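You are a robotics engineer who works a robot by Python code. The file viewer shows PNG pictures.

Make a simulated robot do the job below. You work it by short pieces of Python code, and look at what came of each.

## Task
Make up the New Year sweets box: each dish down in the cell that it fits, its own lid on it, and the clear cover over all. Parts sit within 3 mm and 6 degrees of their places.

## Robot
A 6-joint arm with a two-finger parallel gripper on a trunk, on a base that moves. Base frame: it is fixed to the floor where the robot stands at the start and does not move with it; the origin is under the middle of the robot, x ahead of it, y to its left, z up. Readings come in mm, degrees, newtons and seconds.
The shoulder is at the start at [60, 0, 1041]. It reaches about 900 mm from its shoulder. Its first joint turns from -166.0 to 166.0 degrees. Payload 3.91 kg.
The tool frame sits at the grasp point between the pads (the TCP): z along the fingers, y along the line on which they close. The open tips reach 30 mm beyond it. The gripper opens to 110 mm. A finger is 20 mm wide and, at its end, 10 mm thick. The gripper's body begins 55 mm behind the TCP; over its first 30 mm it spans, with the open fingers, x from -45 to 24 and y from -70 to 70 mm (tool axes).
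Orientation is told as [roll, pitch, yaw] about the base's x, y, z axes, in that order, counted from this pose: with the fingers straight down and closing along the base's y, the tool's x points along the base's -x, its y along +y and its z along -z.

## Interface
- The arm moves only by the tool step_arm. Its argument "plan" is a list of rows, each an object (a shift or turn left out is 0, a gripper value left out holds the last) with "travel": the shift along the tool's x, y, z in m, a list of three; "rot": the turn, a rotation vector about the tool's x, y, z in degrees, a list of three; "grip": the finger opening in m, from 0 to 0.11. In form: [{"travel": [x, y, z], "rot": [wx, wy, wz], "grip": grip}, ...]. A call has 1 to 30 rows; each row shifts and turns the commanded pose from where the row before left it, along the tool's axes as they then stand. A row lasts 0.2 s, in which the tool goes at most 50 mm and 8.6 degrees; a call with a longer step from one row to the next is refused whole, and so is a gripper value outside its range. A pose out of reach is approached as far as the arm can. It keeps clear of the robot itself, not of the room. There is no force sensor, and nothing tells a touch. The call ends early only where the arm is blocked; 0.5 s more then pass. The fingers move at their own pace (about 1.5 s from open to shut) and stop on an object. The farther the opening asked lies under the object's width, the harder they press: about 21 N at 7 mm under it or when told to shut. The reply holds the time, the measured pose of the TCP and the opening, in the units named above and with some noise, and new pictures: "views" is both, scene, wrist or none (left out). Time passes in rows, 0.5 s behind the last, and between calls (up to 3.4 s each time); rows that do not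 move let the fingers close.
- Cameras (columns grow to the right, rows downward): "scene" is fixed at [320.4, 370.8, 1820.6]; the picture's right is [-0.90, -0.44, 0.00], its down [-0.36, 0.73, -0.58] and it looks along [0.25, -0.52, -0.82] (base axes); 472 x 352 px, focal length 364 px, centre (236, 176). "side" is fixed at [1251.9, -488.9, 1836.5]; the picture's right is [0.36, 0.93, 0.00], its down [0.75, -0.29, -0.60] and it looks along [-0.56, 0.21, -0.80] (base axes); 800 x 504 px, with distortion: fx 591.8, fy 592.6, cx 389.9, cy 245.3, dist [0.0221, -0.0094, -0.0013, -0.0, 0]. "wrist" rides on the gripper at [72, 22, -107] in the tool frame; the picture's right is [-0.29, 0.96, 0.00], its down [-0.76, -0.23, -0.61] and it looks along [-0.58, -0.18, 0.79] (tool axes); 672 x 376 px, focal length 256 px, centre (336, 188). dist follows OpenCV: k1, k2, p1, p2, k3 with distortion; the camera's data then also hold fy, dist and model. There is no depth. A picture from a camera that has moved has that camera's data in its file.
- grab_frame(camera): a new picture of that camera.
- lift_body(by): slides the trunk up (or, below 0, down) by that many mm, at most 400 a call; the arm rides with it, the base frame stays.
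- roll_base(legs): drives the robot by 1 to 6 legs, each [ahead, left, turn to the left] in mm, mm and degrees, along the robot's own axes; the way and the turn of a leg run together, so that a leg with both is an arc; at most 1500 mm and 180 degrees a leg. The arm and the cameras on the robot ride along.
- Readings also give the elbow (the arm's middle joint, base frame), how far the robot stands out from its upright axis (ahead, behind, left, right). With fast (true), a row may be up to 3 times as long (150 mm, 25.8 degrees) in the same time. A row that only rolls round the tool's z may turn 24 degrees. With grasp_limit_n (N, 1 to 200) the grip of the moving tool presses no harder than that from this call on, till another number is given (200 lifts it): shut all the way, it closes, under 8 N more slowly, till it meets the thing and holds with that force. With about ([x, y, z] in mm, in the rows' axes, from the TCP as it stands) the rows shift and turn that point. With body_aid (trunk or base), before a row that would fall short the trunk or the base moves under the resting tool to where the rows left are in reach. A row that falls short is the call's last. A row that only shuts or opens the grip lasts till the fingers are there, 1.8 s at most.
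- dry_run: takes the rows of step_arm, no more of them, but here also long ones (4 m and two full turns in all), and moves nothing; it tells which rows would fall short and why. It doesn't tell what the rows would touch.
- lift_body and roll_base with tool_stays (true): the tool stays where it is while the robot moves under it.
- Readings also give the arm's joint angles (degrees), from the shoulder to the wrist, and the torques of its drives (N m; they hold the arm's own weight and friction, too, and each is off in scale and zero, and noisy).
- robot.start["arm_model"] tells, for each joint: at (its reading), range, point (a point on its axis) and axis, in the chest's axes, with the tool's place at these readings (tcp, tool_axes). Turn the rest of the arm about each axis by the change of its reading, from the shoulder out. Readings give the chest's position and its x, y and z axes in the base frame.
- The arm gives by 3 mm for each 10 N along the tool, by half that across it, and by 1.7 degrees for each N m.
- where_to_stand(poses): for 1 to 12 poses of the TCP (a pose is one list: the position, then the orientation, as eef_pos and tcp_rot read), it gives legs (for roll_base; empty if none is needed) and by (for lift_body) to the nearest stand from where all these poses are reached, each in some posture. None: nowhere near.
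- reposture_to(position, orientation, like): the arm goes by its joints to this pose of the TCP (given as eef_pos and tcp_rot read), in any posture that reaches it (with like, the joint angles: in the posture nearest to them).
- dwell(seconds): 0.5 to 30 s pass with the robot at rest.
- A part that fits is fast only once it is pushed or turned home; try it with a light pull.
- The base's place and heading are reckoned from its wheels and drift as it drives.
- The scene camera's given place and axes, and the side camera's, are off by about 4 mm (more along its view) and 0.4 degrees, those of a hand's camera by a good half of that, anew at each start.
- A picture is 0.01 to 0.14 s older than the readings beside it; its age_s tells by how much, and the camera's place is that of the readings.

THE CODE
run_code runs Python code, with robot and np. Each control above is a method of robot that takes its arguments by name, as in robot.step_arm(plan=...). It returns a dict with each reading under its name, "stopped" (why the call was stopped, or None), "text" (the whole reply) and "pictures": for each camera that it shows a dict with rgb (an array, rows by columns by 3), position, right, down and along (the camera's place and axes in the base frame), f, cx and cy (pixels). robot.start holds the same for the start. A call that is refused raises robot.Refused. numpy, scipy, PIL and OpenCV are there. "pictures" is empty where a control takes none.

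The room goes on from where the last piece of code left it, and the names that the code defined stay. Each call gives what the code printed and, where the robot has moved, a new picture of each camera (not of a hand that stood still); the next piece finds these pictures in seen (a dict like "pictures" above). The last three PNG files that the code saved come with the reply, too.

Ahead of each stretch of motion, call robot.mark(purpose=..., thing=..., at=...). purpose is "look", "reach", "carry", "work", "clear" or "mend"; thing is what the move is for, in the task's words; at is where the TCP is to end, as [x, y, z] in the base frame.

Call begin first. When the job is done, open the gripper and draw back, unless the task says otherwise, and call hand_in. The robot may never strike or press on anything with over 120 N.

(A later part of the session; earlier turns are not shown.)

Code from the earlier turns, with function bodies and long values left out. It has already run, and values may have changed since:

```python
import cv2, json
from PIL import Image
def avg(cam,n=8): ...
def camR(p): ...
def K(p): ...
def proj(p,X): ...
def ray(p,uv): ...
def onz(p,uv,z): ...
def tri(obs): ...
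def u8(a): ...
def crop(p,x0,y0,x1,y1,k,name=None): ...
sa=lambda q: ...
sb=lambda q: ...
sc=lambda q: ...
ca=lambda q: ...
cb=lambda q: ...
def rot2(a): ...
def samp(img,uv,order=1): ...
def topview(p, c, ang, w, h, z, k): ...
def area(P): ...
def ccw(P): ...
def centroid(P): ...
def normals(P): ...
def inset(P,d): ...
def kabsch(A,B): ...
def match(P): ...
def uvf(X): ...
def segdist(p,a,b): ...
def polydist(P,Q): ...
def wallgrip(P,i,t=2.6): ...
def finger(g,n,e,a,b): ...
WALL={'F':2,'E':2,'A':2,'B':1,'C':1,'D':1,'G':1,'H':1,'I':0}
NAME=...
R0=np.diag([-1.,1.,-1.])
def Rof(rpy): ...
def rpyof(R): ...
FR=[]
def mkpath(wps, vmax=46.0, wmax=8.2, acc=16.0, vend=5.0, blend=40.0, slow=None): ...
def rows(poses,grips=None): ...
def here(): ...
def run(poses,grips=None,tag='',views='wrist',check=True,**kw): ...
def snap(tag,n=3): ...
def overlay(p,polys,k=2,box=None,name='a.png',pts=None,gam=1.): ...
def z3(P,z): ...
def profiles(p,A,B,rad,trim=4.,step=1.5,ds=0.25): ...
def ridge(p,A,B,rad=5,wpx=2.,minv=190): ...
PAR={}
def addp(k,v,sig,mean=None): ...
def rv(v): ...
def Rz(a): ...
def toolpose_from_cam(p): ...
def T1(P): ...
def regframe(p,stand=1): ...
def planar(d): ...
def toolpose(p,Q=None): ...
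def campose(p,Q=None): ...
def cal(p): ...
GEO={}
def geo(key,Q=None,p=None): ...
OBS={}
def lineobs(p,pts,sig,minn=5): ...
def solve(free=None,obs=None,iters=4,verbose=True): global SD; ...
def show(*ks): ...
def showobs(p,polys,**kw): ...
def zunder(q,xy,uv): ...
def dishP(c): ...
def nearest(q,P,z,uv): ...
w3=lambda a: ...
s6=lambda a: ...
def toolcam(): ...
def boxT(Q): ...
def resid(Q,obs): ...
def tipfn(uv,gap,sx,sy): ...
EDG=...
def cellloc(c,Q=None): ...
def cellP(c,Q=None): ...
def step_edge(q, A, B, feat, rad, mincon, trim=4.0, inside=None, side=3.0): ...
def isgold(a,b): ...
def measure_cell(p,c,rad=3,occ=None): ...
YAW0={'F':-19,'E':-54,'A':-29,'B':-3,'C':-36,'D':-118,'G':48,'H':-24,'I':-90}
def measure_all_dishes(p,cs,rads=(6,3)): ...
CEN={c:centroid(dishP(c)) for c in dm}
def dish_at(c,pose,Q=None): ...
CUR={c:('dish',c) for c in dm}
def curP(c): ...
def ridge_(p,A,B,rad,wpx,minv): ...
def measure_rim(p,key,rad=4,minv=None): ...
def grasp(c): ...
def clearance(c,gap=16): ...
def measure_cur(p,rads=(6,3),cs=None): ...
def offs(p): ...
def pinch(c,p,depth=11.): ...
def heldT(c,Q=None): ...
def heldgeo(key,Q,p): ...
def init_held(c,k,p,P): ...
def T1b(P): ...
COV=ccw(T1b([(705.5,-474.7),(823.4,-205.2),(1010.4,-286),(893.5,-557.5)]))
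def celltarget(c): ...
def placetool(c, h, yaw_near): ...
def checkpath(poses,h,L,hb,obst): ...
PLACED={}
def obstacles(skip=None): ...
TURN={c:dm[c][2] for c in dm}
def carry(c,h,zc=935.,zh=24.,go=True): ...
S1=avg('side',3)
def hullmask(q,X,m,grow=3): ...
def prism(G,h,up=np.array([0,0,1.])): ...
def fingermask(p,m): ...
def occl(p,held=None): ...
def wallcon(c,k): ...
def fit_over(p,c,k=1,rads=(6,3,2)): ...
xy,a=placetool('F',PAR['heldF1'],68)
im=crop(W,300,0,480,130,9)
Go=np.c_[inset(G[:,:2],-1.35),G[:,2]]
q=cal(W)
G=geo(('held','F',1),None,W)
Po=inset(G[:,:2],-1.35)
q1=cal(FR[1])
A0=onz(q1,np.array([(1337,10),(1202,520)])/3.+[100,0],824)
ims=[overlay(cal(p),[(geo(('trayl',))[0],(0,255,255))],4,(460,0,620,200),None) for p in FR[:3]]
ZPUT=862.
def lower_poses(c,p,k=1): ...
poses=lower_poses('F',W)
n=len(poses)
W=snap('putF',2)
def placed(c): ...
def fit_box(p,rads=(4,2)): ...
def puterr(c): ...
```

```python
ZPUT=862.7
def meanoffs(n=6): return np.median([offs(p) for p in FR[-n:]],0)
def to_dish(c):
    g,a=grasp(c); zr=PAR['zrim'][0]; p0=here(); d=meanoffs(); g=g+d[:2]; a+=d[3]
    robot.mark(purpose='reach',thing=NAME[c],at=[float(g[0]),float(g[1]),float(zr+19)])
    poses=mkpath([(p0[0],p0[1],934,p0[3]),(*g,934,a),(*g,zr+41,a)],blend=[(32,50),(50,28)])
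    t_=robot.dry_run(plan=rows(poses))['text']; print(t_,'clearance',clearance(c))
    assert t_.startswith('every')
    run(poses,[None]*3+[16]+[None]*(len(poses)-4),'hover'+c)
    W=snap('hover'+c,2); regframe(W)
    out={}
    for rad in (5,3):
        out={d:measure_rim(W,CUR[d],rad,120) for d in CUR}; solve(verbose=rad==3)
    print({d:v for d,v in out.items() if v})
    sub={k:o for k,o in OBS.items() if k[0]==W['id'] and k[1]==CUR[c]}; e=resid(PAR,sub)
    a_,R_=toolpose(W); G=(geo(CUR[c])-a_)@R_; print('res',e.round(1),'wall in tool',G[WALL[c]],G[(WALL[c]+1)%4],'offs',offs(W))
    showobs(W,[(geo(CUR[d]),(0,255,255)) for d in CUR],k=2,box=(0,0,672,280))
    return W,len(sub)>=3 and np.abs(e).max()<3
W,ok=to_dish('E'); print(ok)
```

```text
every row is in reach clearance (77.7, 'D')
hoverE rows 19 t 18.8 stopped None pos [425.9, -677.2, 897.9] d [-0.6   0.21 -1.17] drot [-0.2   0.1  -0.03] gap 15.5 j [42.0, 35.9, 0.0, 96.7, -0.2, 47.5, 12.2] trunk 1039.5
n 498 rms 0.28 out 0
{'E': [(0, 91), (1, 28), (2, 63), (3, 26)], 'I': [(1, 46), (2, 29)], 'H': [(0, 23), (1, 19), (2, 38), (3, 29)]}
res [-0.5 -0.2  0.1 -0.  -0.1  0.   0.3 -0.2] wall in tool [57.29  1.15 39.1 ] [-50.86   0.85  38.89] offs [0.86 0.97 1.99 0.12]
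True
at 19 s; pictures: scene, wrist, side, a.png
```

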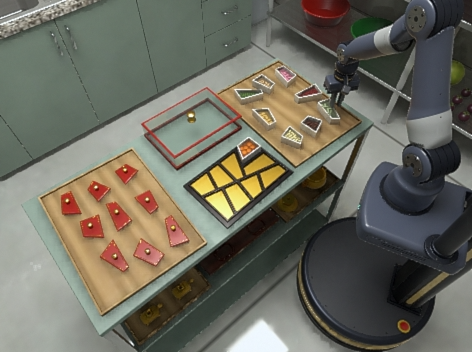

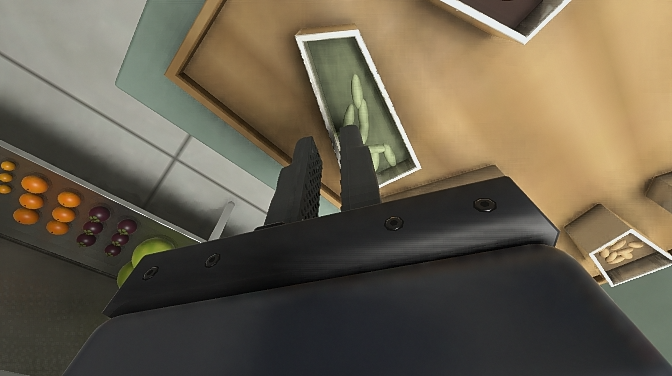

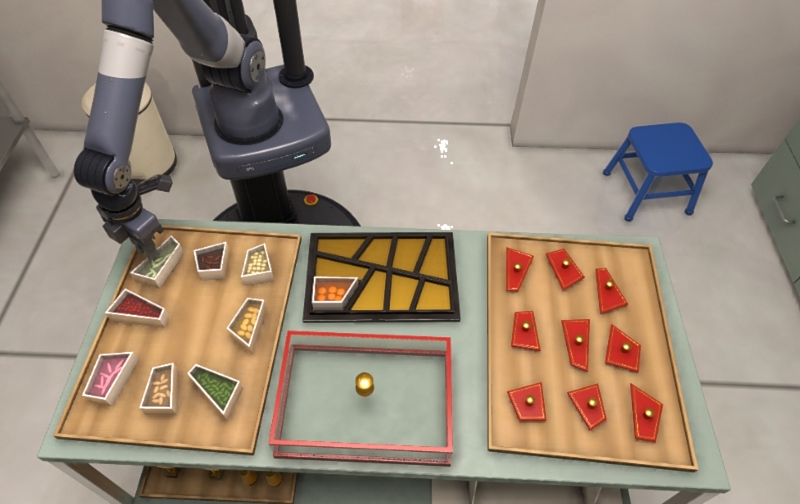

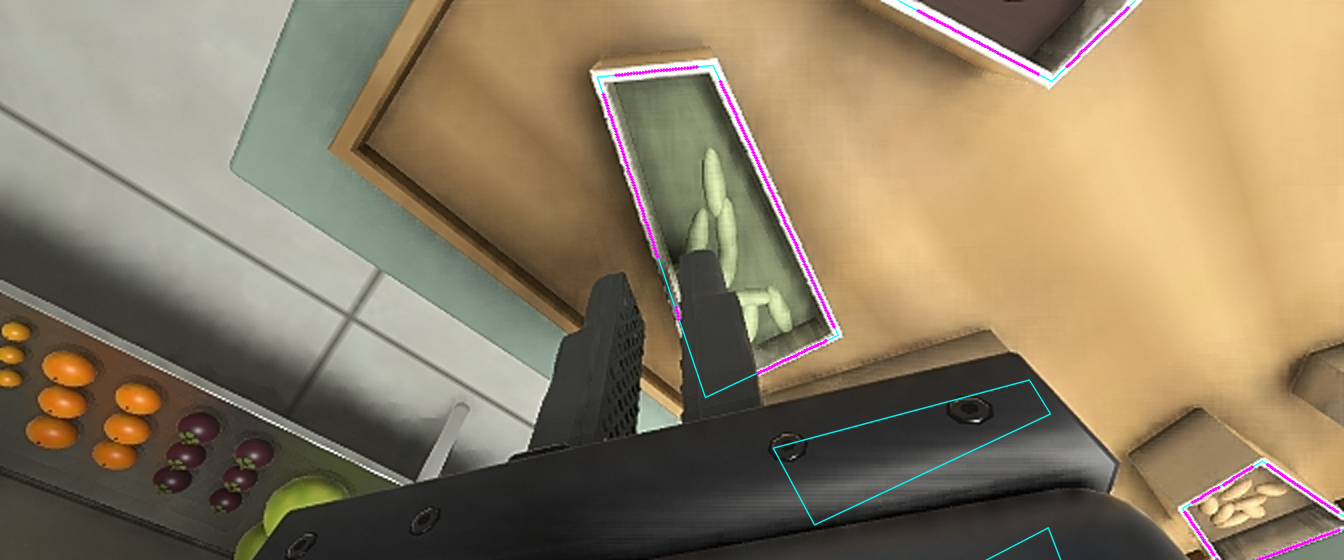

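```python
def pick_carry(c,W):
    g,a=grasp(c); P=curP(c); r=pinch(c,W)
    assert 1.5<r['finger_gap']<4.5, r['finger_gap']
    th,t,_=kabsch(dishP(c)-CEN[c],P); R=Rof([0,0,a]); h=np.r_[R.T@np.r_[t-g,-19.],0,0,th-a]
    carry(c,h,zc=942.)
    W=snap('over'+c); regframe(W); addp('held%s1'%c,h,[2,2,2,2,2,2]); wallcon(c,1)
    fit_over(W,c); print('planned',h)
    xy,a=placetool(c,PAR['held%s1'%c],W['cmd'][3]); a_,R_=toolpose(W); print('off target',(xy-a_[:2]).round(2),round((a-rpyof(R_)[2]+180)%360-180,2),'offs',offs(W),'put',{d:puterr(d).tolist() for d in PLACED})
    showobs(W,[(geo(('held',c,1),None,W),(0,255,255))]+[(geo(('cell',d,1)),(0,255,0)) for d in EDG if d not in PLACED]+[(geo(CUR[d]),(0,255,255)) for d in PLACED],k=2.5,box=(0,0,672,280),gam=.7)
    return W
W=pick_carry('E',W)
```

```text
pinchE rows 4 t 20.3 stopped None pos [426.9, -677.4, 877.8] d [-0.16 -0.76 -1.28] drot [-0.3   0.    0.13] gap 2.8 j [41.8, 38.3, 0.0, 97.3, -0.2, 44.3, 12.4] trunk 1039.5
(13.6, 'F', array([ 565., -319.,  910., -126.])) every row is in reach 13
overE rows 13 t 23.9 stopped None pos [564.3, -320.5, 902.2] d [-0.31 -1.78  1.11] drot [-0.1  -0.1   0.22] gap 2.6 j [-9.7, 40.2, 0.0, 88.1, -0.1, 51.9, 136.1] trunk 1041.4
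n 528 rms 0.28 out 0
[(0, 98), (1, 33), (2, 59)] {'A': [(1, 1, 45), (2, 0, 25)], 'B': [(0, 1, 53), (1, 0, 30), (2, 0, 34), (3, 0, 53)], 'E': [(1, 1, 23)]} {'F': [(0, 55), (1, 77), (2, 83), (3, 61)]}
  heldE1 [ 0.3  19.32 18.21 -0.17  0.58 53.85] +- [0.4  0.36 1.23 1.85 1.42 0.2 ]
  box [ 616.54 -250.33  -20.52] +- [0.43 0.45 0.1 ]
  f7 [ 0.16  0.52  0.05  0.01 -0.03  0.01] +- [0.43 0.43 0.34 0.09 0.09 0.08]
planned [ 0.15 19.57 19.    0.    0.   53.75]
off target [-0.05  0.08] -0.17 offs [ 0.38  1.06  0.36 -0.06] put {'F': [0.05, 0.79, -0.11]}
at 24 s; pictures: scene, wrist, side, a.png
```

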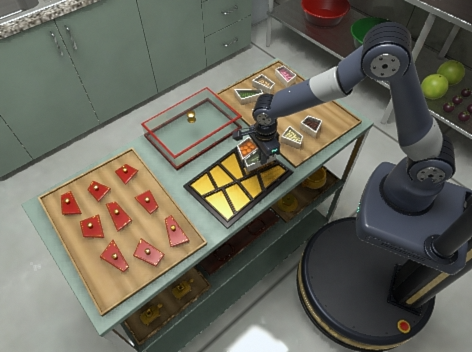

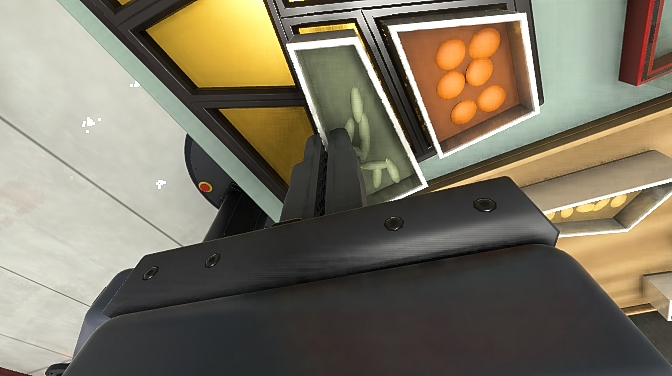

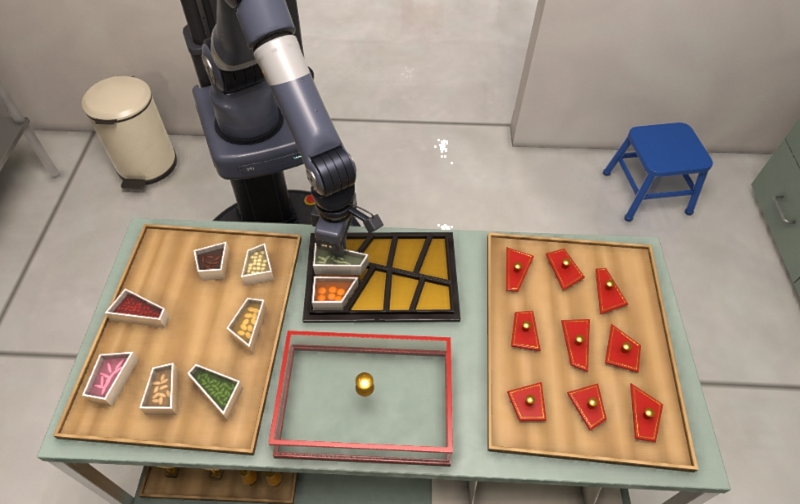

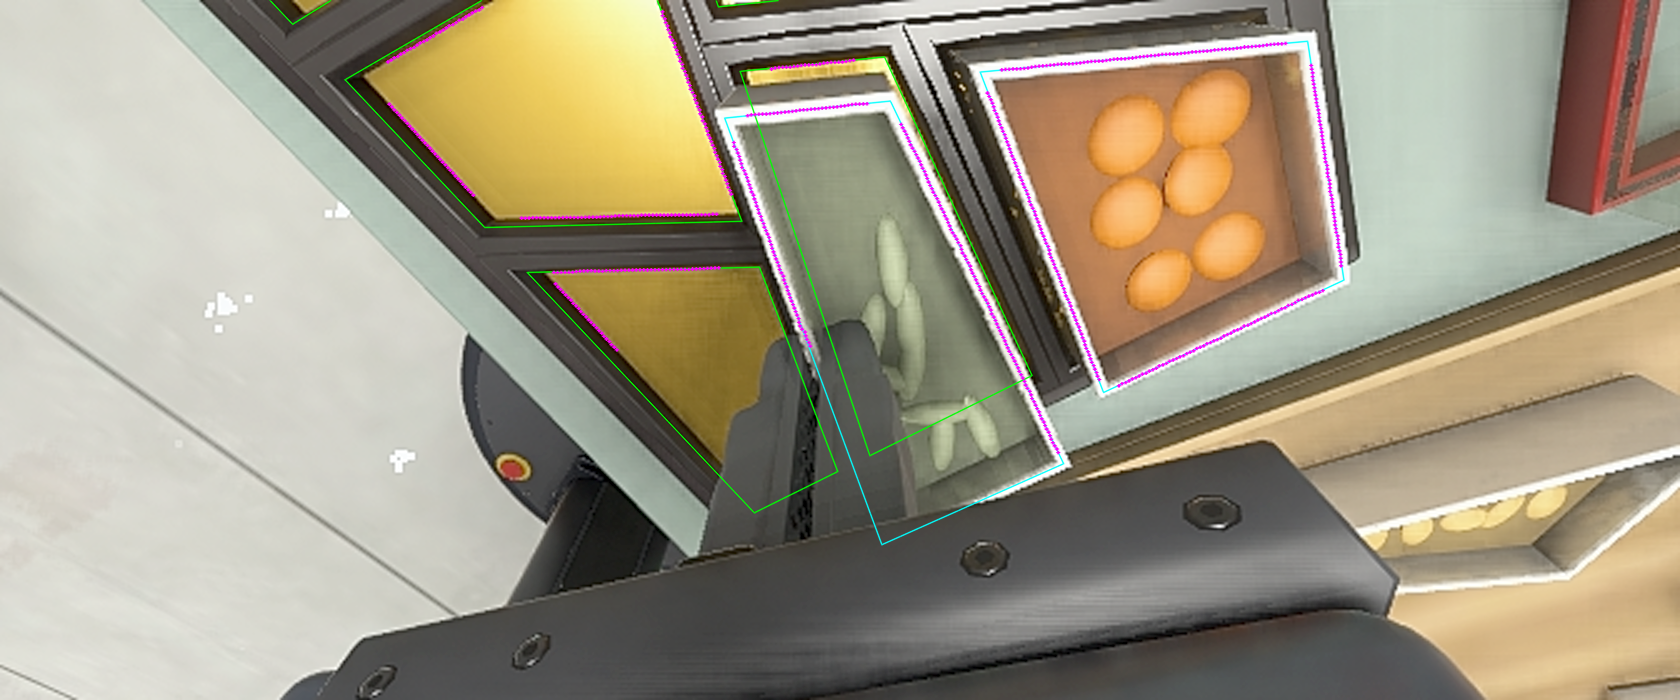

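```python
def put(c,W):
    PAR['held%s1'%c][2]=(PAR['held%s1'%c][2]+19)/2
    poses=lower_poses(c,W); n=len(poses)
    r=run(poses+[poses[-1]],[None]*n+[11],'put'+c)
    W=snap('put'+c,2); regframe(W); placed(c); fit_box(W)
    # free height and tilt of this dish, as a check that it is down
    a_,R_=toolpose(W); t=PAR['put'+c]; k='held%s2'%c
    addp(k,[*(R_.T@(np.r_[t[:2],PAR['zput'][0]]-a_)),0,0,t[2]-rpyof(R_)[2]],[3,3,5,4,4,3])
    sub={(f,('held',c,2),i):o for (f,key,i),o in OBS.items() if f==W['id'] and key==CUR[c]}
    solve([k],sub,verbose=False); zs=geo(('held',c,2),None,W)[:,2]; PAR.pop(k)
    e=puterr(c); print('placed',c,'err',e,'rim z',zs,'zput',PAR['zput'],'edges',len(sub))
    showobs(W,[(geo(CUR[d]),(0,255,255)) for d in PLACED],k=2,box=(0,0,672,280),gam=.7,name='b.png')
    return np.hypot(*e[:2])<1.6 and abs(e[2])<2 and abs(zs.mean()-PAR['zput'][0])<2.5 and len(sub)>=2
ok=put('E',W); print(ok)
if ok: W,ok=to_dish('A'); print(ok)
```

```text
correction [ -0.05   0.08 -19.42  -0.17]
putE rows 5 t 25.2 stopped None pos [563.9, -319.2, 881.4] d [-0.66 -0.56 -0.27] drot [-0.1   0.    0.19] gap 11.0 j [-9.7, 42.3, 0.0, 88.7, 0.1, 49.1, 136.3] trunk 1041.4
n 554 rms 0.28 out 0
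{'A': 2, 'B': 4} {'F': [(0, 61), (1, 88), (2, 90), (3, 69)], 'E': [(0, 98), (1, 33), (2, 66)]}
placed E err [ 0.19 -0.72 -0.08] rim z [863.81 863.94 863.94 863.77] zput [863.5] edges 3
True
every row is in reach clearance (86.0, 'F')
hoverA rows 15 t 29.3 stopped None pos [650.7, -512.1, 900.5] d [-0.89 -0.26  0.79] drot [ 0.3  0.1 -0.1] gap 15.6 j [12.3, 51.4, 0.0, 66.8, 0.3, 61.7, 17.1] trunk 1041.4
n 572 rms 0.28 out 0
{'I': [(2, 36)], 'D': [(0, 20), (1, 61), (2, 13), (3, 63)], 'A': [(0, 57), (1, 14), (2, 51), (3, 28)]}
res [ 0.5 -0.3  0.4 -0.  -0.6  0.3  0.2  0.1] wall in tool [-51.75  -0.4   40.65] [45.22 -0.21 40.82] offs [0.29 0.99 0.14 0.1 ]
True
at 29 s; pictures: scene, wrist, side, b.png, a.png
```

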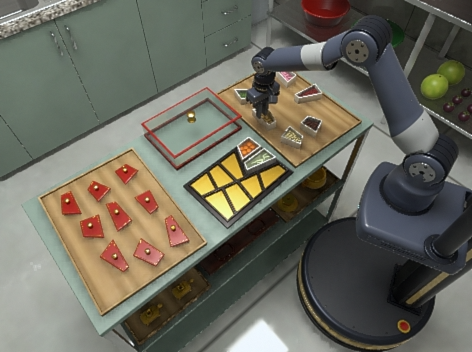

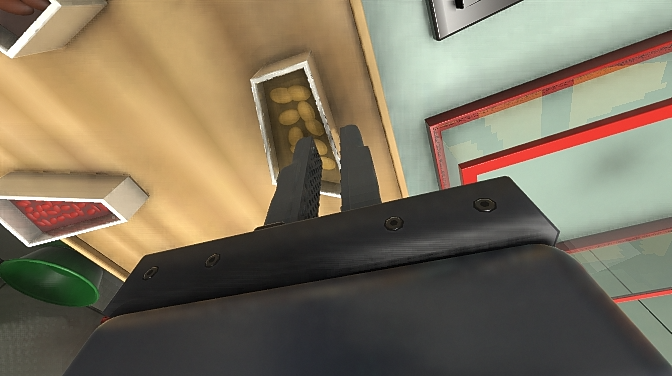

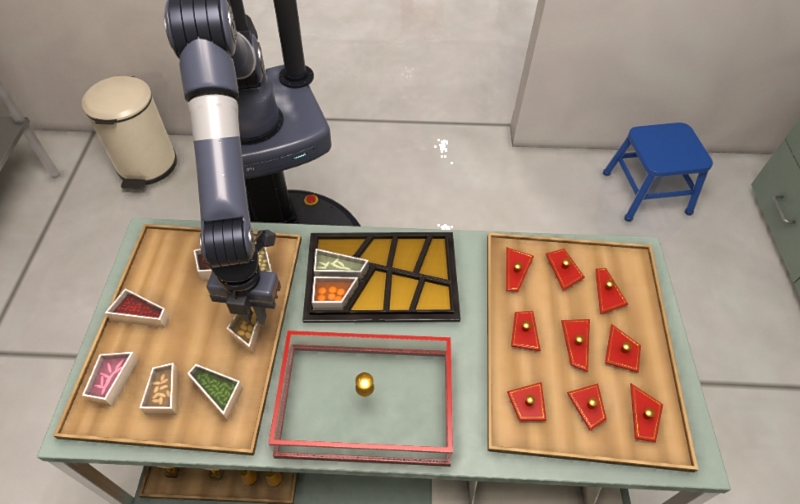

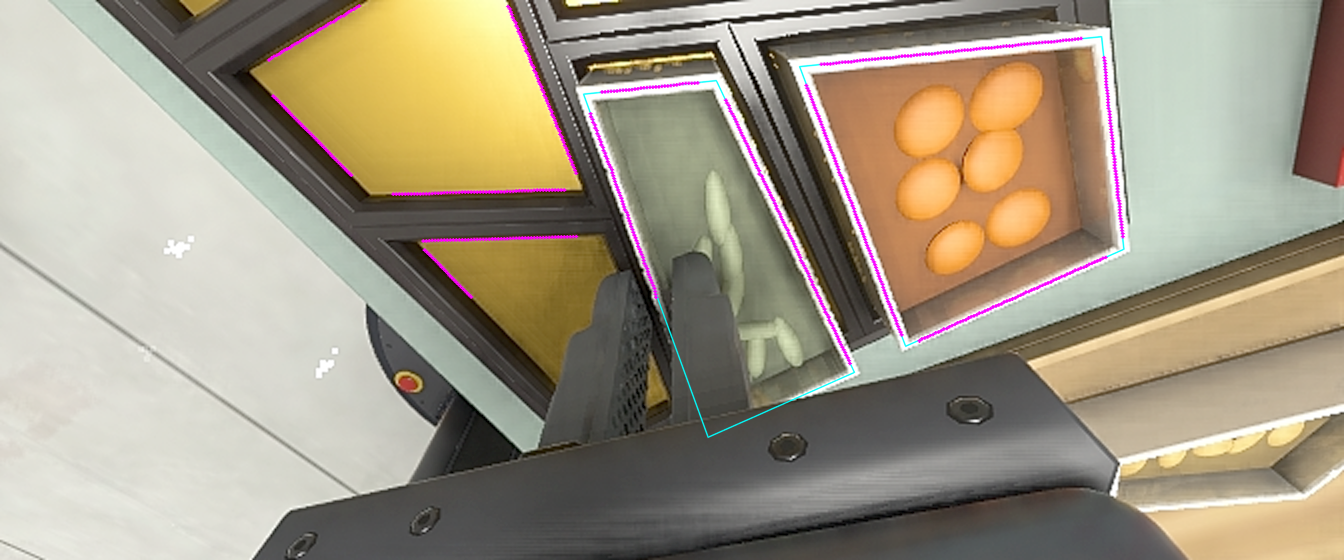

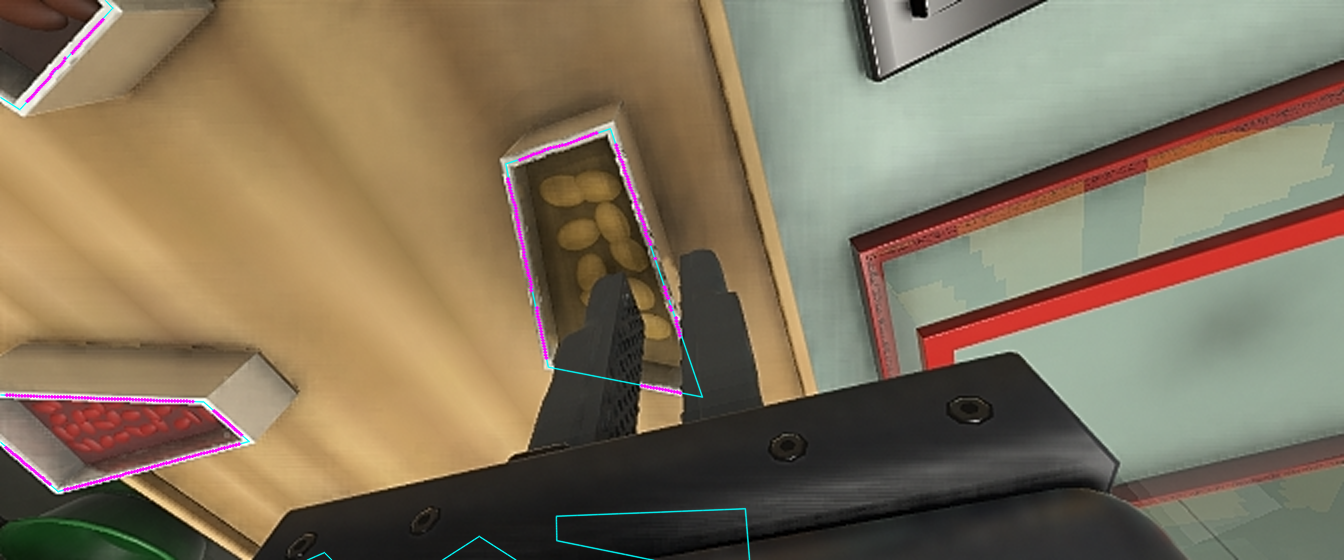

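```python
ZPUT=863.0
W=pick_carry('A',W)
```

```text
pinchA rows 4 t 30.7 stopped None pos [651.6, -512.7, 878.3] d [ 0.27 -0.93  0.33] drot [0.2  0.2  0.01] gap 2.5 j [12.3, 53.4, 0.0, 67.4, 0.2, 59.2, 17.1] trunk 1041.4
(14.2, 'E', array([ 506., -304.,  921.,   68.])) every row is in reach 16
overA rows 16 t 34.9 stopped None pos [504.1, -301.1, 903.0] d [-0.67  0.27  1.17] drot [ 0.2   0.2  -0.18] gap 2.1 j [-13.9, 33.7, 0.0, 99.4, -0.1, 47.0, -54.8] trunk 1041.4
n 596 rms 0.28 out 0
[(0, 66), (2, 38), (3, 32)] {'G': [(0, 0, 8)]} {'F': [(0, 50), (1, 48), (2, 72), (3, 43)], 'E': [(0, 79), (2, 83), (3, 45)]}
  heldA1 [ -0.13 -18.81  18.52  -0.02   0.15  29.16] +- [0.33 0.35 1.05 1.23 1.09 0.29]
  box [ 616.4  -250.46  -20.51] +- [0.34 0.35 0.09]
  f10 [ 0.41  0.34 -0.01  0.02  0.03 -0.  ] +- [0.38 0.36 0.42 0.09 0.08 0.08]
planned [ -0.32 -18.77  19.     0.     0.    29.11]
off target [2.4  0.96] 0.15 offs [ 2.48  0.91 -0.51  0.2 ] put {'F': [-0.04, 0.89, -0.06], 'E': [0.11, -0.77, -0.05]}
at 35 s; pictures: scene, wrist, side, a.png
```

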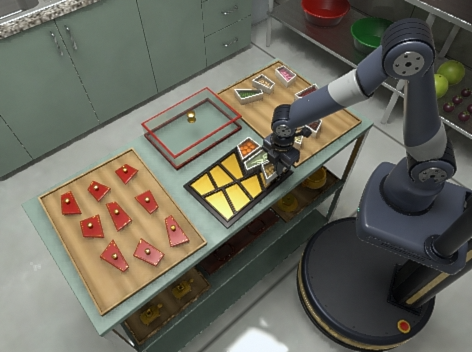

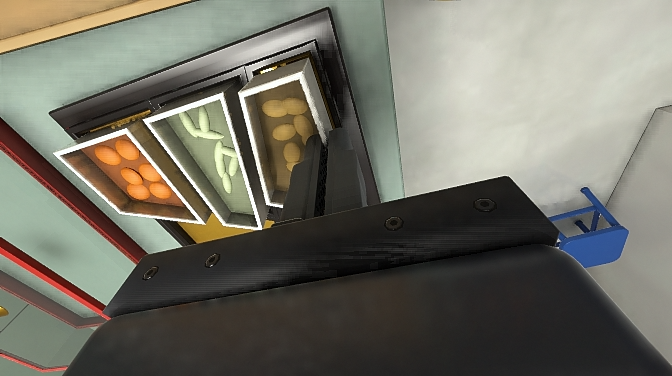

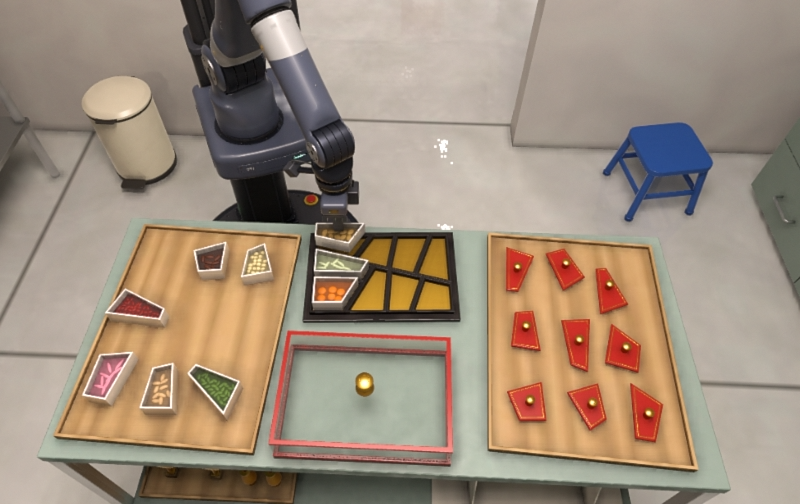

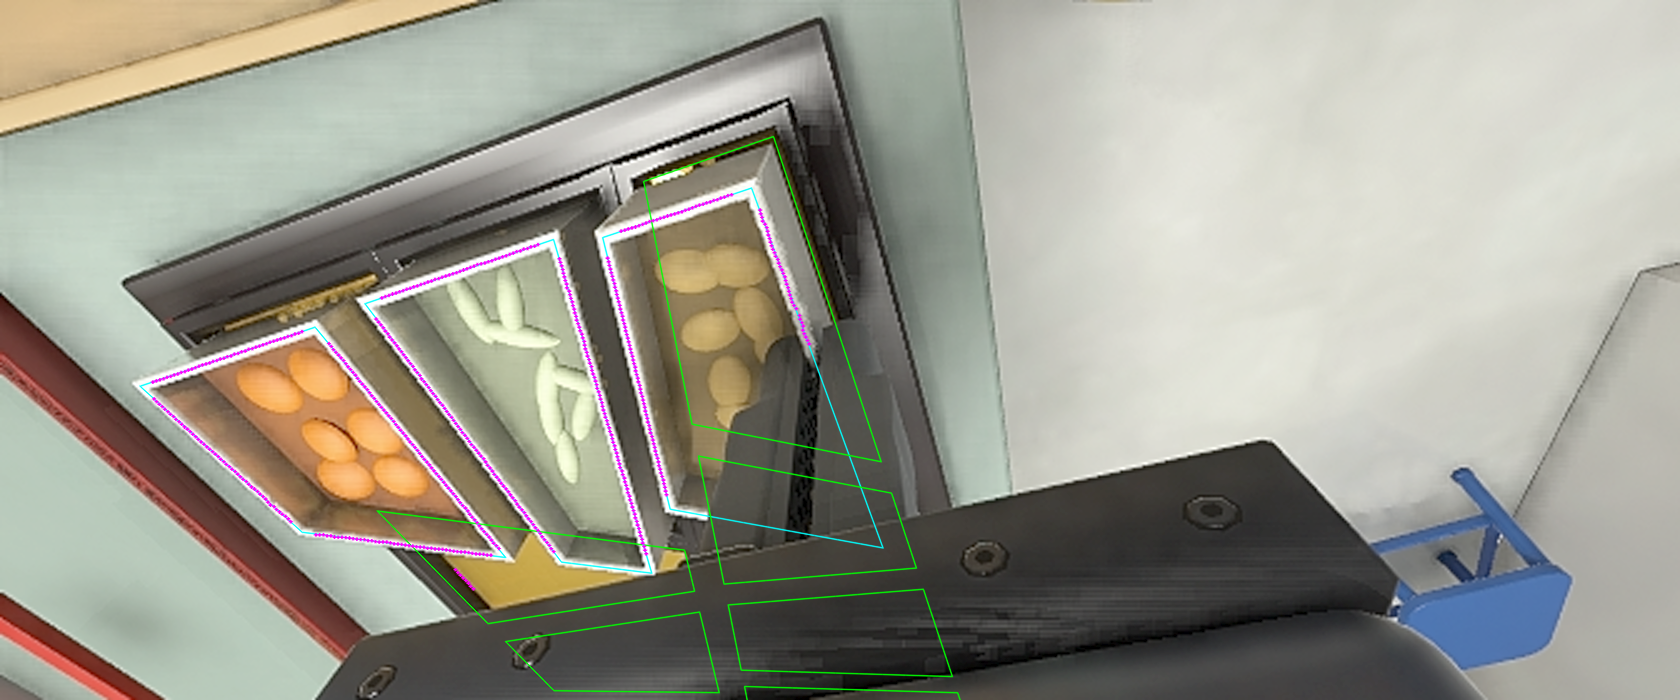

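```python
W2=snap('overA2',2); regframe(W2); print(W2['position'],W['position'],np.abs(W2['rgb']-W['rgb']).mean())
fit_over(W2,'A'); print(offs(W2),offs(W))
for p in FR: print(p['tag'],'cmd-fit',offs(p),'cam-fit',(p['tp']-toolpose(p)[0]),'eef-fit',p['eef']-toolpose(p)[0],rpyof(toolpose(p)[1])[:2])
```

```text
[ 456.4 -361.8 1009.8] [ 456.4 -361.8 1009.8] 1.246436310930992
n 618 rms 0.28 out 0
[(0, 66), (2, 38), (3, 31)] {'G': [(0, 0, 8)]} {'F': [(0, 50), (1, 48), (2, 72), (3, 43)], 'E': [(0, 79), (2, 83), (3, 45)]}
  heldA1 [ -0.16 -18.82  18.57  -0.02   0.11  29.18] +- [0.31 0.35 1.03 1.13 0.98 0.27]
  box [ 616.35 -250.48  -20.49] +- [0.33 0.34 0.09]
  f11 [ 0.31  0.25 -0.02  0.02  0.02 -0.  ] +- [0.35 0.32 0.4  0.09 0.08 0.08]
[ 2.57  1.   -0.5   0.19] [ 2.57  1.   -0.5   0.2 ]
in cmd-fit [ 1.28  1.26 -0.81  0.24] cam-fit [ 0.58 -0.19  0.28] eef-fit [-0.42  1.96  1.39] [-0.01  0.32]
hoverF cmd-fit [-0.51  0.7   0.21 -0.2 ] cam-fit [0.2  0.59 0.05] eef-fit [-0.38  2.36  0.8 ] [0.04 0.18]
hoverF2 cmd-fit [-0.23 -0.78  0.44  0.31] cam-fit [-0.57  0.41 -0.8 ] eef-fit [0.92 1.32 2.8 ] [-0.15  0.13]
pinchF cmd-fit [ 0.49  0.29 -0.03  0.18] cam-fit [0.23 0.5  0.36] eef-fit [-1.01  1.08  1.34] [-0.11  0.33]
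overF cmd-fit [0.18 0.8  1.57 0.2 ] cam-fit [-0.07 -0.06 -0.15] eef-fit [-0.08  0.75  1.29] [-0.06  0.13]
putF cmd-fit [0.45 0.21 0.98 0.33] cam-fit [0.78 0.03 0.2 ] eef-fit [-0.4   2.28  0.02] [ 0.31 -0.  ]
hoverE cmd-fit [0.84 1.08 1.84 0.12] cam-fit [-0.49  0.26 -0.06] eef-fit [0.24 1.3  0.67] [-0.13  0.11]
overE cmd-fit [ 0.58  1.09  0.5  -0.09] cam-fit [ 0.05 -0.49  0.08] eef-fit [ 0.27 -0.69  1.6 ] [-0.04 -0.12]
putE cmd-fit [0.87 1.15 0.33 0.02] cam-fit [-0.11  0.22 -0.09] eef-fit [0.21 0.59 0.06] [-0.06 -0.  ]
hoverA cmd-fit [0.36 0.93 0.1  0.1 ] cam-fit [-0.32 -0.61  0.16] eef-fit [-0.54  0.67  0.89] [0.33 0.1 ]
overA cmd-fit [ 2.57  1.   -0.5   0.2 ] cam-fit [-0.31 -0.25  0.03] eef-fit [1.9  1.27 0.68] [0.24 0.29]
overA2 cmd-fit [ 2.57  1.   -0.5   0.19] cam-fit [-0.31 -0.25  0.02] eef-fit [1.9  1.27 0.67] [0.24 0.29]
at 35 s; pictures: none, as the robot has not moved
```

```python
for k in [k for k in OBS if k[0]==W2['id']]: OBS.pop(k)
FR.pop(); PAR.pop(W2['id'])
def lower_poses(c,p,k=1):
    h=PAR['held%s%d'%(c,k)]; xy,a=placetool(c,h,p['cmd'][3]); d=.75*offs(p)+.25*meanoffs(8); tgt=np.r_[xy,ZPUT+h[2],a]+d; p0=here()
    print('correction',(tgt-p0[:4]).round(2))
    mid=tgt.copy(); mid[2]=p0[2]-6
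    return mkpath([mid,tgt],blend=3,acc=6,vend=2.5,vmax=46,slow=[(-12,5)])
ok=put('A',W); print(ok,offs(FR[-1]))
if ok: W,ok=to_dish('B'); print(ok)
```

```text
correction [  1.92   0.96 -20.31   0.12]
putA rows 5 t 36.4 stopped None pos [506.5, -300.5, 882.2] d [-0.19 -0.09  0.68] drot [0.   0.1  0.09] gap 11.5 j [-13.8, 36.7, 0.0, 99.4, -0.1, 44.0, -55.2] trunk 1041.4
n 616 rms 0.28 out 0
{} {'F': [(0, 57), (1, 45), (2, 79), (3, 47)], 'E': [(0, 82), (2, 79), (3, 51)], 'A': [(0, 67), (2, 39), (3, 32)]}
placed A err [0.43 0.06 0.11] rim z [863.6  863.54 863.51 863.59] zput [863.58] edges 3
True [0.58 0.88 0.19 0.1 ]
every row is in reach clearance (74.5, 'E')
hoverB rows 12 t 39.3 stopped None pos [520.2, -458.8, 900.2] d [ 1.16 -1.08  0.36] drot [-0.1   0.1   0.02] gap 16.5 j [8.6, 35.0, 0.0, 98.0, -0.1, 47.1, -5.0] trunk 1041.4
n 654 rms 0.29 out 0
{'E': [(0, 16), (1, 27), (2, 93), (3, 40)], 'I': [(0, 57), (1, 56), (2, 34), (3, 67)], 'B': [(0, 16), (1, 30), (2, 31), (3, 50)], 'D': [(0, 18), (1, 71), (3, 84)], 'A': [(0, 65), (1, 36), (2, 77), (3, 38)]}
res [ 0.3  0.8 -0.1  0.  -0.1 -0.1  0.  -0.3] wall in tool [-31.32   0.73  40.12] [39.22  0.87 40.3 ] offs [-0.31  1.82  0.74  0.07]
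True
at 39 s; pictures: scene, wrist, side, b.png, a.png
```

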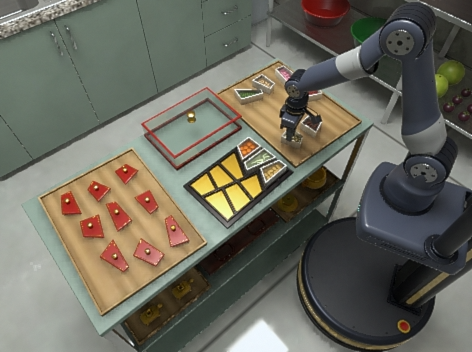

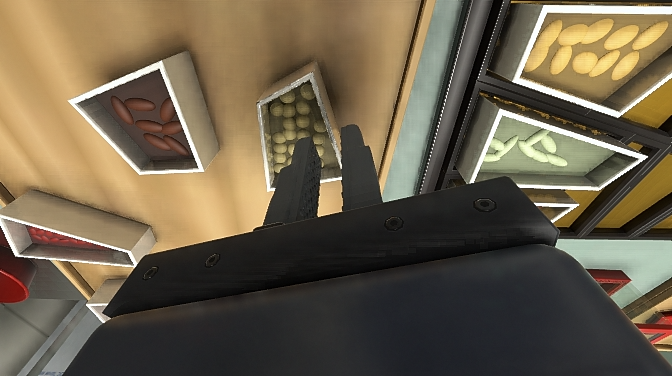

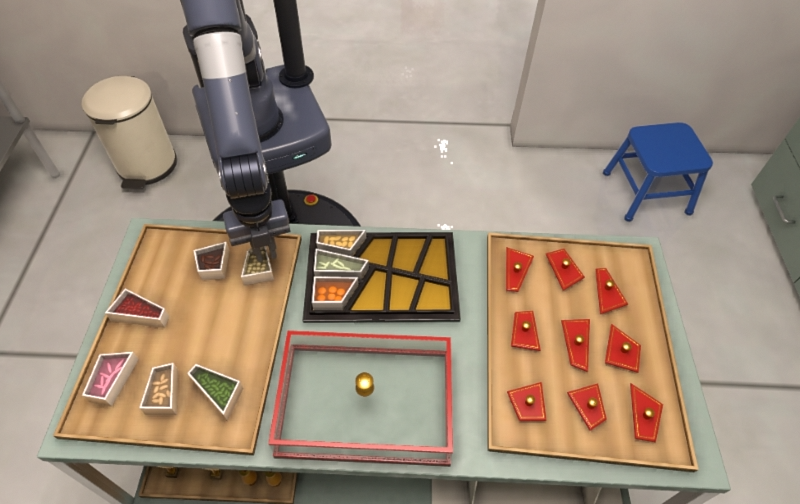

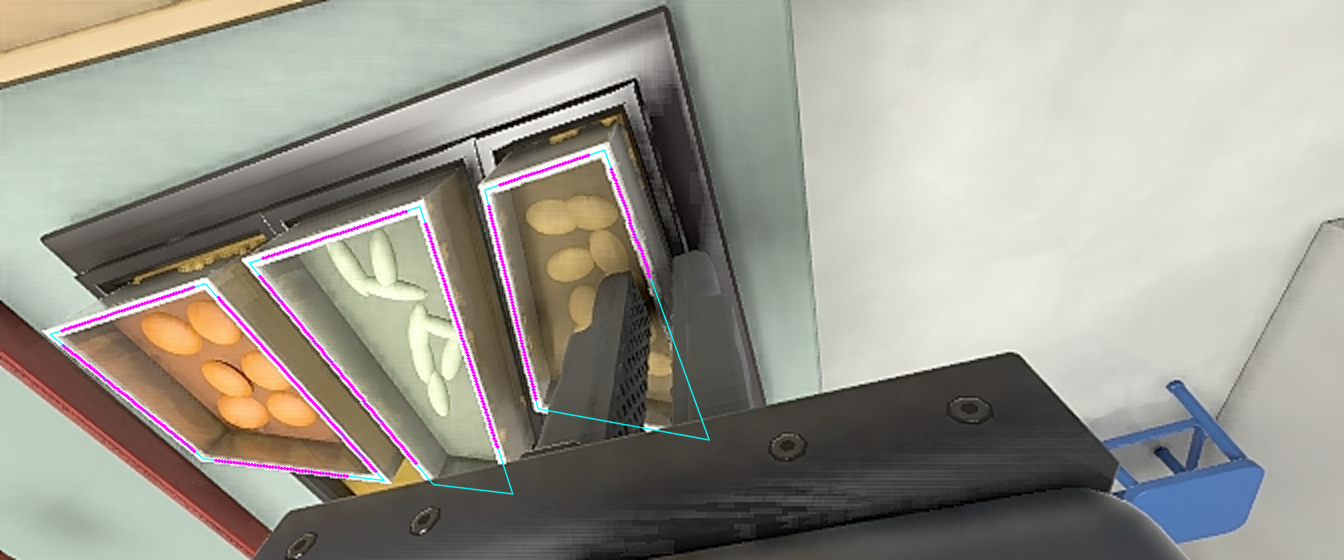

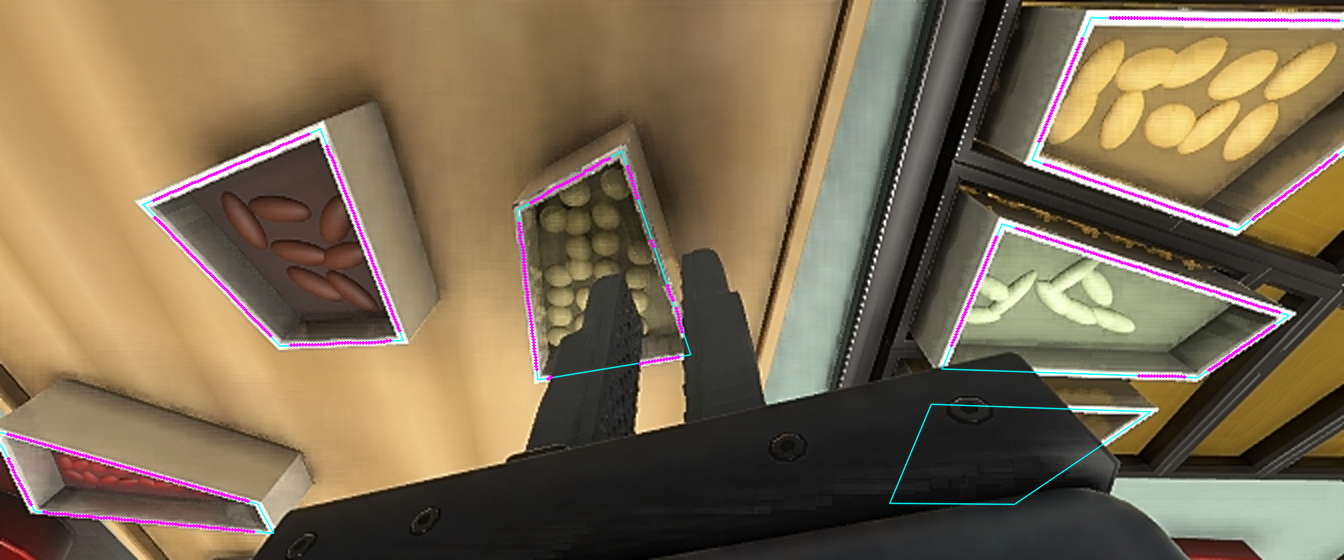

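```python
def lower_poses(c,p,k=1):
    h=PAR['held%s%d'%(c,k)]; xy,a=placetool(c,h,p['cmd'][3]); d=.5*offs(p)+.5*meanoffs(10); tgt=np.r_[xy,ZPUT+h[2],a]+d; p0=here()
    print('correction',(tgt-p0[:4]).round(2))
    mid=tgt.copy(); mid[2]=p0[2]-6
    return mkpath([mid,tgt],blend=3,acc=6,vend=2.5,vmax=46,slow=[(-12,5)])
def pinch(c,p,depth=11.):
    g,a=grasp(c); d=.5*offs(p)+.5*meanoffs(10); tgt=np.r_[g,PAR['zrim'][0]+30-depth,a]+d
    poses=mkpath([tgt],acc=10,vend=4); n=len(poses)
    return run(poses+[poses[-1]],[None]*n+[0],'pinch'+c)
def carry(c,h,zc=935.,zh=24.,go=True):
    xy,a=placetool(c,h,YAW0[c]+TURN[c]); p0=here(); z1=PAR['zrim'][0]+h[2]+zh; d=meanoffs(10); xy=xy+d[:2]; a+=d[3]
    robot.mark(purpose='carry',thing=NAME[c],at=[float(xy[0]),float(xy[1]),float(ZPUT+19)])
    poses=mkpath([(p0[0],p0[1],zc,p0[3]),(*xy,zc,a),(*xy,z1,a)],blend=[(28,45),(45,22)])
    w=checkpath(poses,h,inset(dishP(c),-1.4)-CEN[c],34,obstacles(c)); d=robot.dry_run(plan=rows(poses))['text']; print(w,d,len(poses))
    if go and w[0]>7 and d.startswith('every'): return run(poses,None,'over'+c)
    raise RuntimeError('not run')
def obstacles(skip=None): return [(d,inset(curP(d),-1.4),PAR['zput' if d in PLACED else 'zrim'][0]) for d in CUR if d!=skip]+[('cover',COV,884.)]
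W=pick_carry('B',W)
```

```text
pinchB rows 4 t 40.7 stopped None pos [519.4, -458.0, 878.7] d [ 0.78 -0.66  0.19] drot [-0.2   0.2   0.21] gap 2.8 j [8.5, 37.6, 0.0, 98.6, -0.1, 43.9, -4.9] trunk 1041.4
(13.1, 'A', array([ 575., -223.,  921.,  -30.])) every row is in reach 10
overB rows 10 t 43.1 stopped None pos [575.5, -220.0, 903.2] d [-0.13  0.14  1.3 ] drot [-0.3   0.1  -0.07] gap 2.4 j [-20.9, 44.5, 0.0, 79.5, -0.2, 56.1, 52.4] trunk 1041.4
n 702 rms 0.29 out 0
[(0, 11), (1, 16), (2, 34), (3, 54)] {'C': [(0, 0, 26), (1, 0, 10), (2, 1, 9), (3, 0, 34)], 'D': [(0, 0, 45), (1, 0, 79), (3, 1, 17)], 'H': [(1, 0, 14), (2, 1, 37), (3, 0, 17)], 'I': [(1, 0, 11), (2, 1, 32), (3, 1, 11)]} {'E': [(2, 64), (3, 9)], 'A': [(0, 51), (1, 43), (2, 74), (3, 23)]}
  heldB1 [  0.57 -21.92  18.22  -0.05  -0.83   3.41] +- [0.33 0.3  0.89 1.23 0.76 0.23]
  box [ 616.64 -250.71  -20.61] +- [0.29 0.28 0.08]
  f13 [-0.47  0.75  0.63  0.02  0.01  0.01] +- [0.32 0.35 0.26 0.08 0.08 0.06]
planned [ -0.   -21.98  19.     0.     0.     3.21]
off target [ 0.42 -1.01] -0.14 offs [ 0.19  0.59 -0.37  0.17] put {'F': [-0.08, 0.91, -0.05], 'E': [0.02, -0.73, -0.04], 'A': [0.17, 0.02, 0.22]}
at 43 s; pictures: scene, wrist, side, a.png
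```

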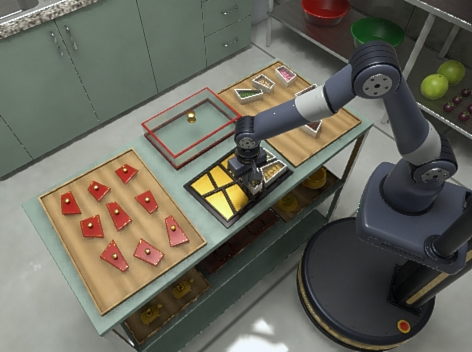

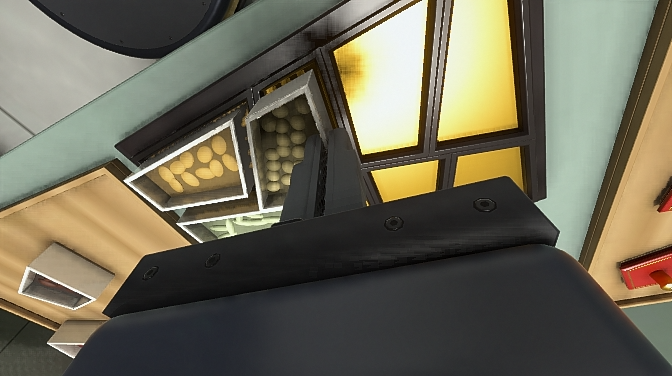

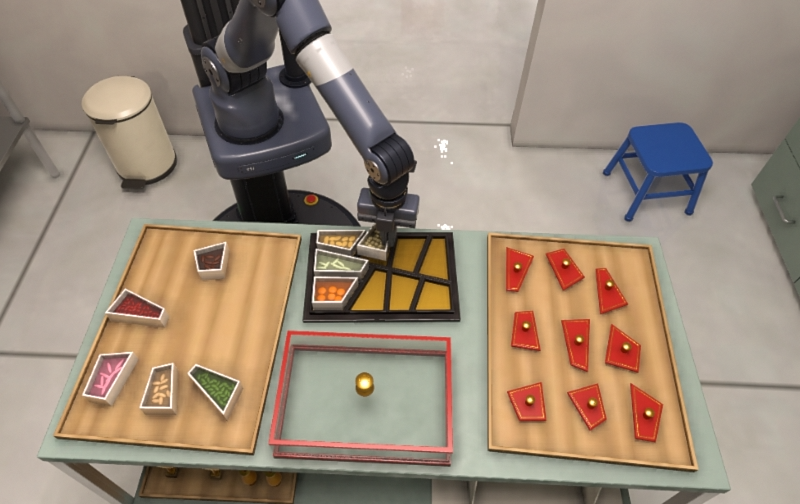

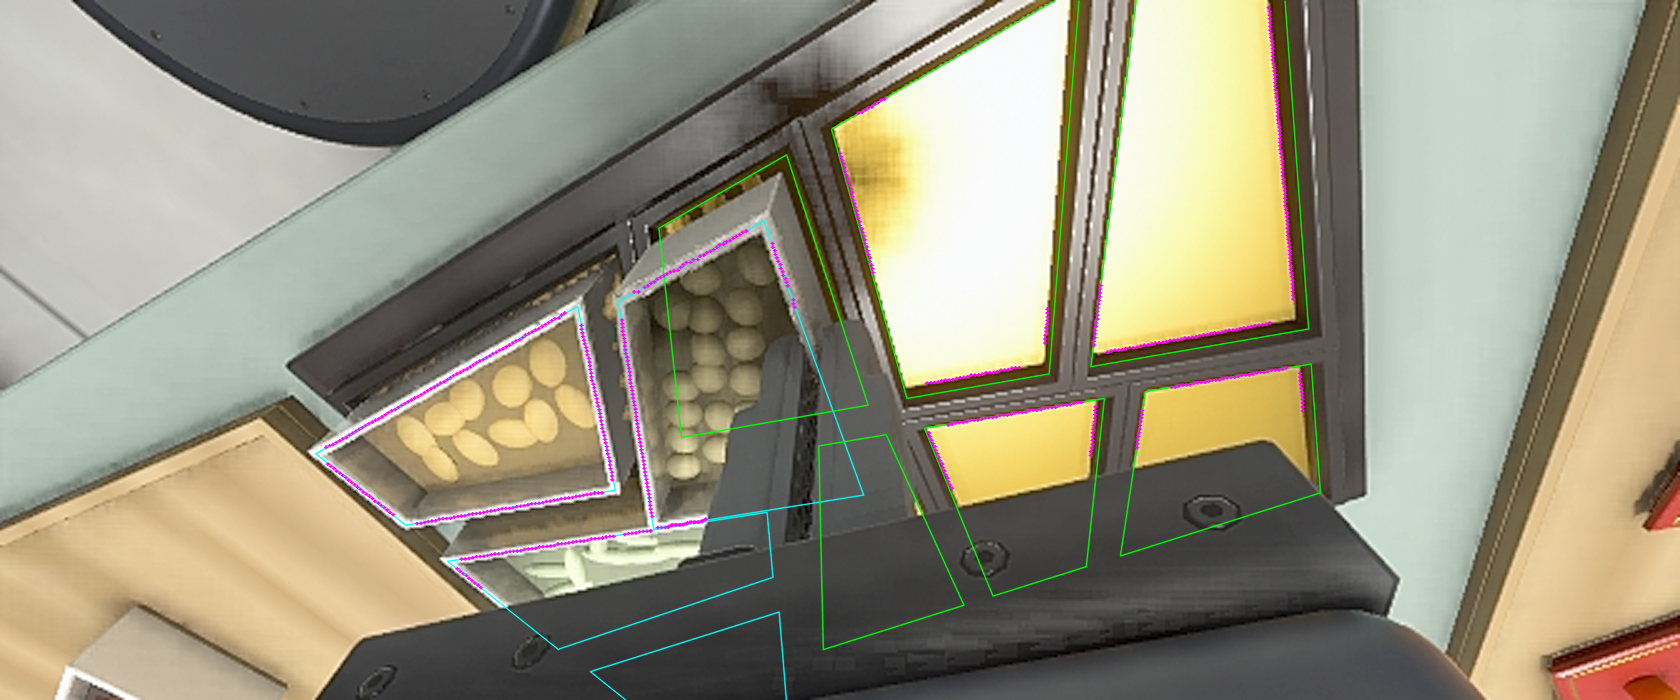

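```python
def isgold(a,b): return a[0]>110 and (a[0]-a[2]>60 or a[1]>235) and a[1]>.6*a[0] and b.max()<.75*a[0]
ok=put('B',W); print(ok,offs(FR[-1]))
if ok: W,ok=to_dish('C'); print(ok)
```

```text
correction [  0.53  -0.85 -20.19  -0.17]
putB rows 5 t 44.4 stopped None pos [575.2, -222.4, 882.3] d [-0.97 -1.41  0.58] drot [-0.3   0.    0.11] gap 11.3 j [-20.8, 46.5, 0.0, 80.2, -0.3, 53.5, 52.3] trunk 1041.4
n 736 rms 0.29 out 0
{'C': 4, 'D': 3, 'H': 1, 'I': 1} {'A': [(0, 55), (1, 46), (2, 80), (3, 26)], 'B': [(0, 13), (1, 23), (2, 33), (3, 53)]}
placed B err [-0.68 -0.32 -0.04] rim z [863.62 863.72 863.66 863.6 ] zput [863.43] edges 4
True [ 0.77  1.5  -0.28 -0.08]
every row is in reach clearance (34.7, 'H')
hoverC rows 16 t 48.8 stopped None pos [672.1, -763.7, 901.0] d [-1.4   0.8   0.95] drot [ 0.    0.1  -0.06] gap 16.3 j [33.6, 71.7, 0.0, 26.2, 0.1, 82.1, 2.9] trunk 1040.3
n 754 rms 0.3 out 0
{'C': [(0, 16), (1, 55), (2, 52), (3, 42)], 'H': [(0, 41), (1, 63), (2, 51), (3, 81)], 'G': [(3, 83)]}
res [-0.4  0.4 -0.4  0.  -0.   0.1  0.1  0.3] wall in tool [-42.87   0.28  41.05] [46.79  0.35 41.32] offs [ 1.59  0.47 -0.27  0.11]
True
at 49 s; pictures: scene, wrist, side, b.png, a.png
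```

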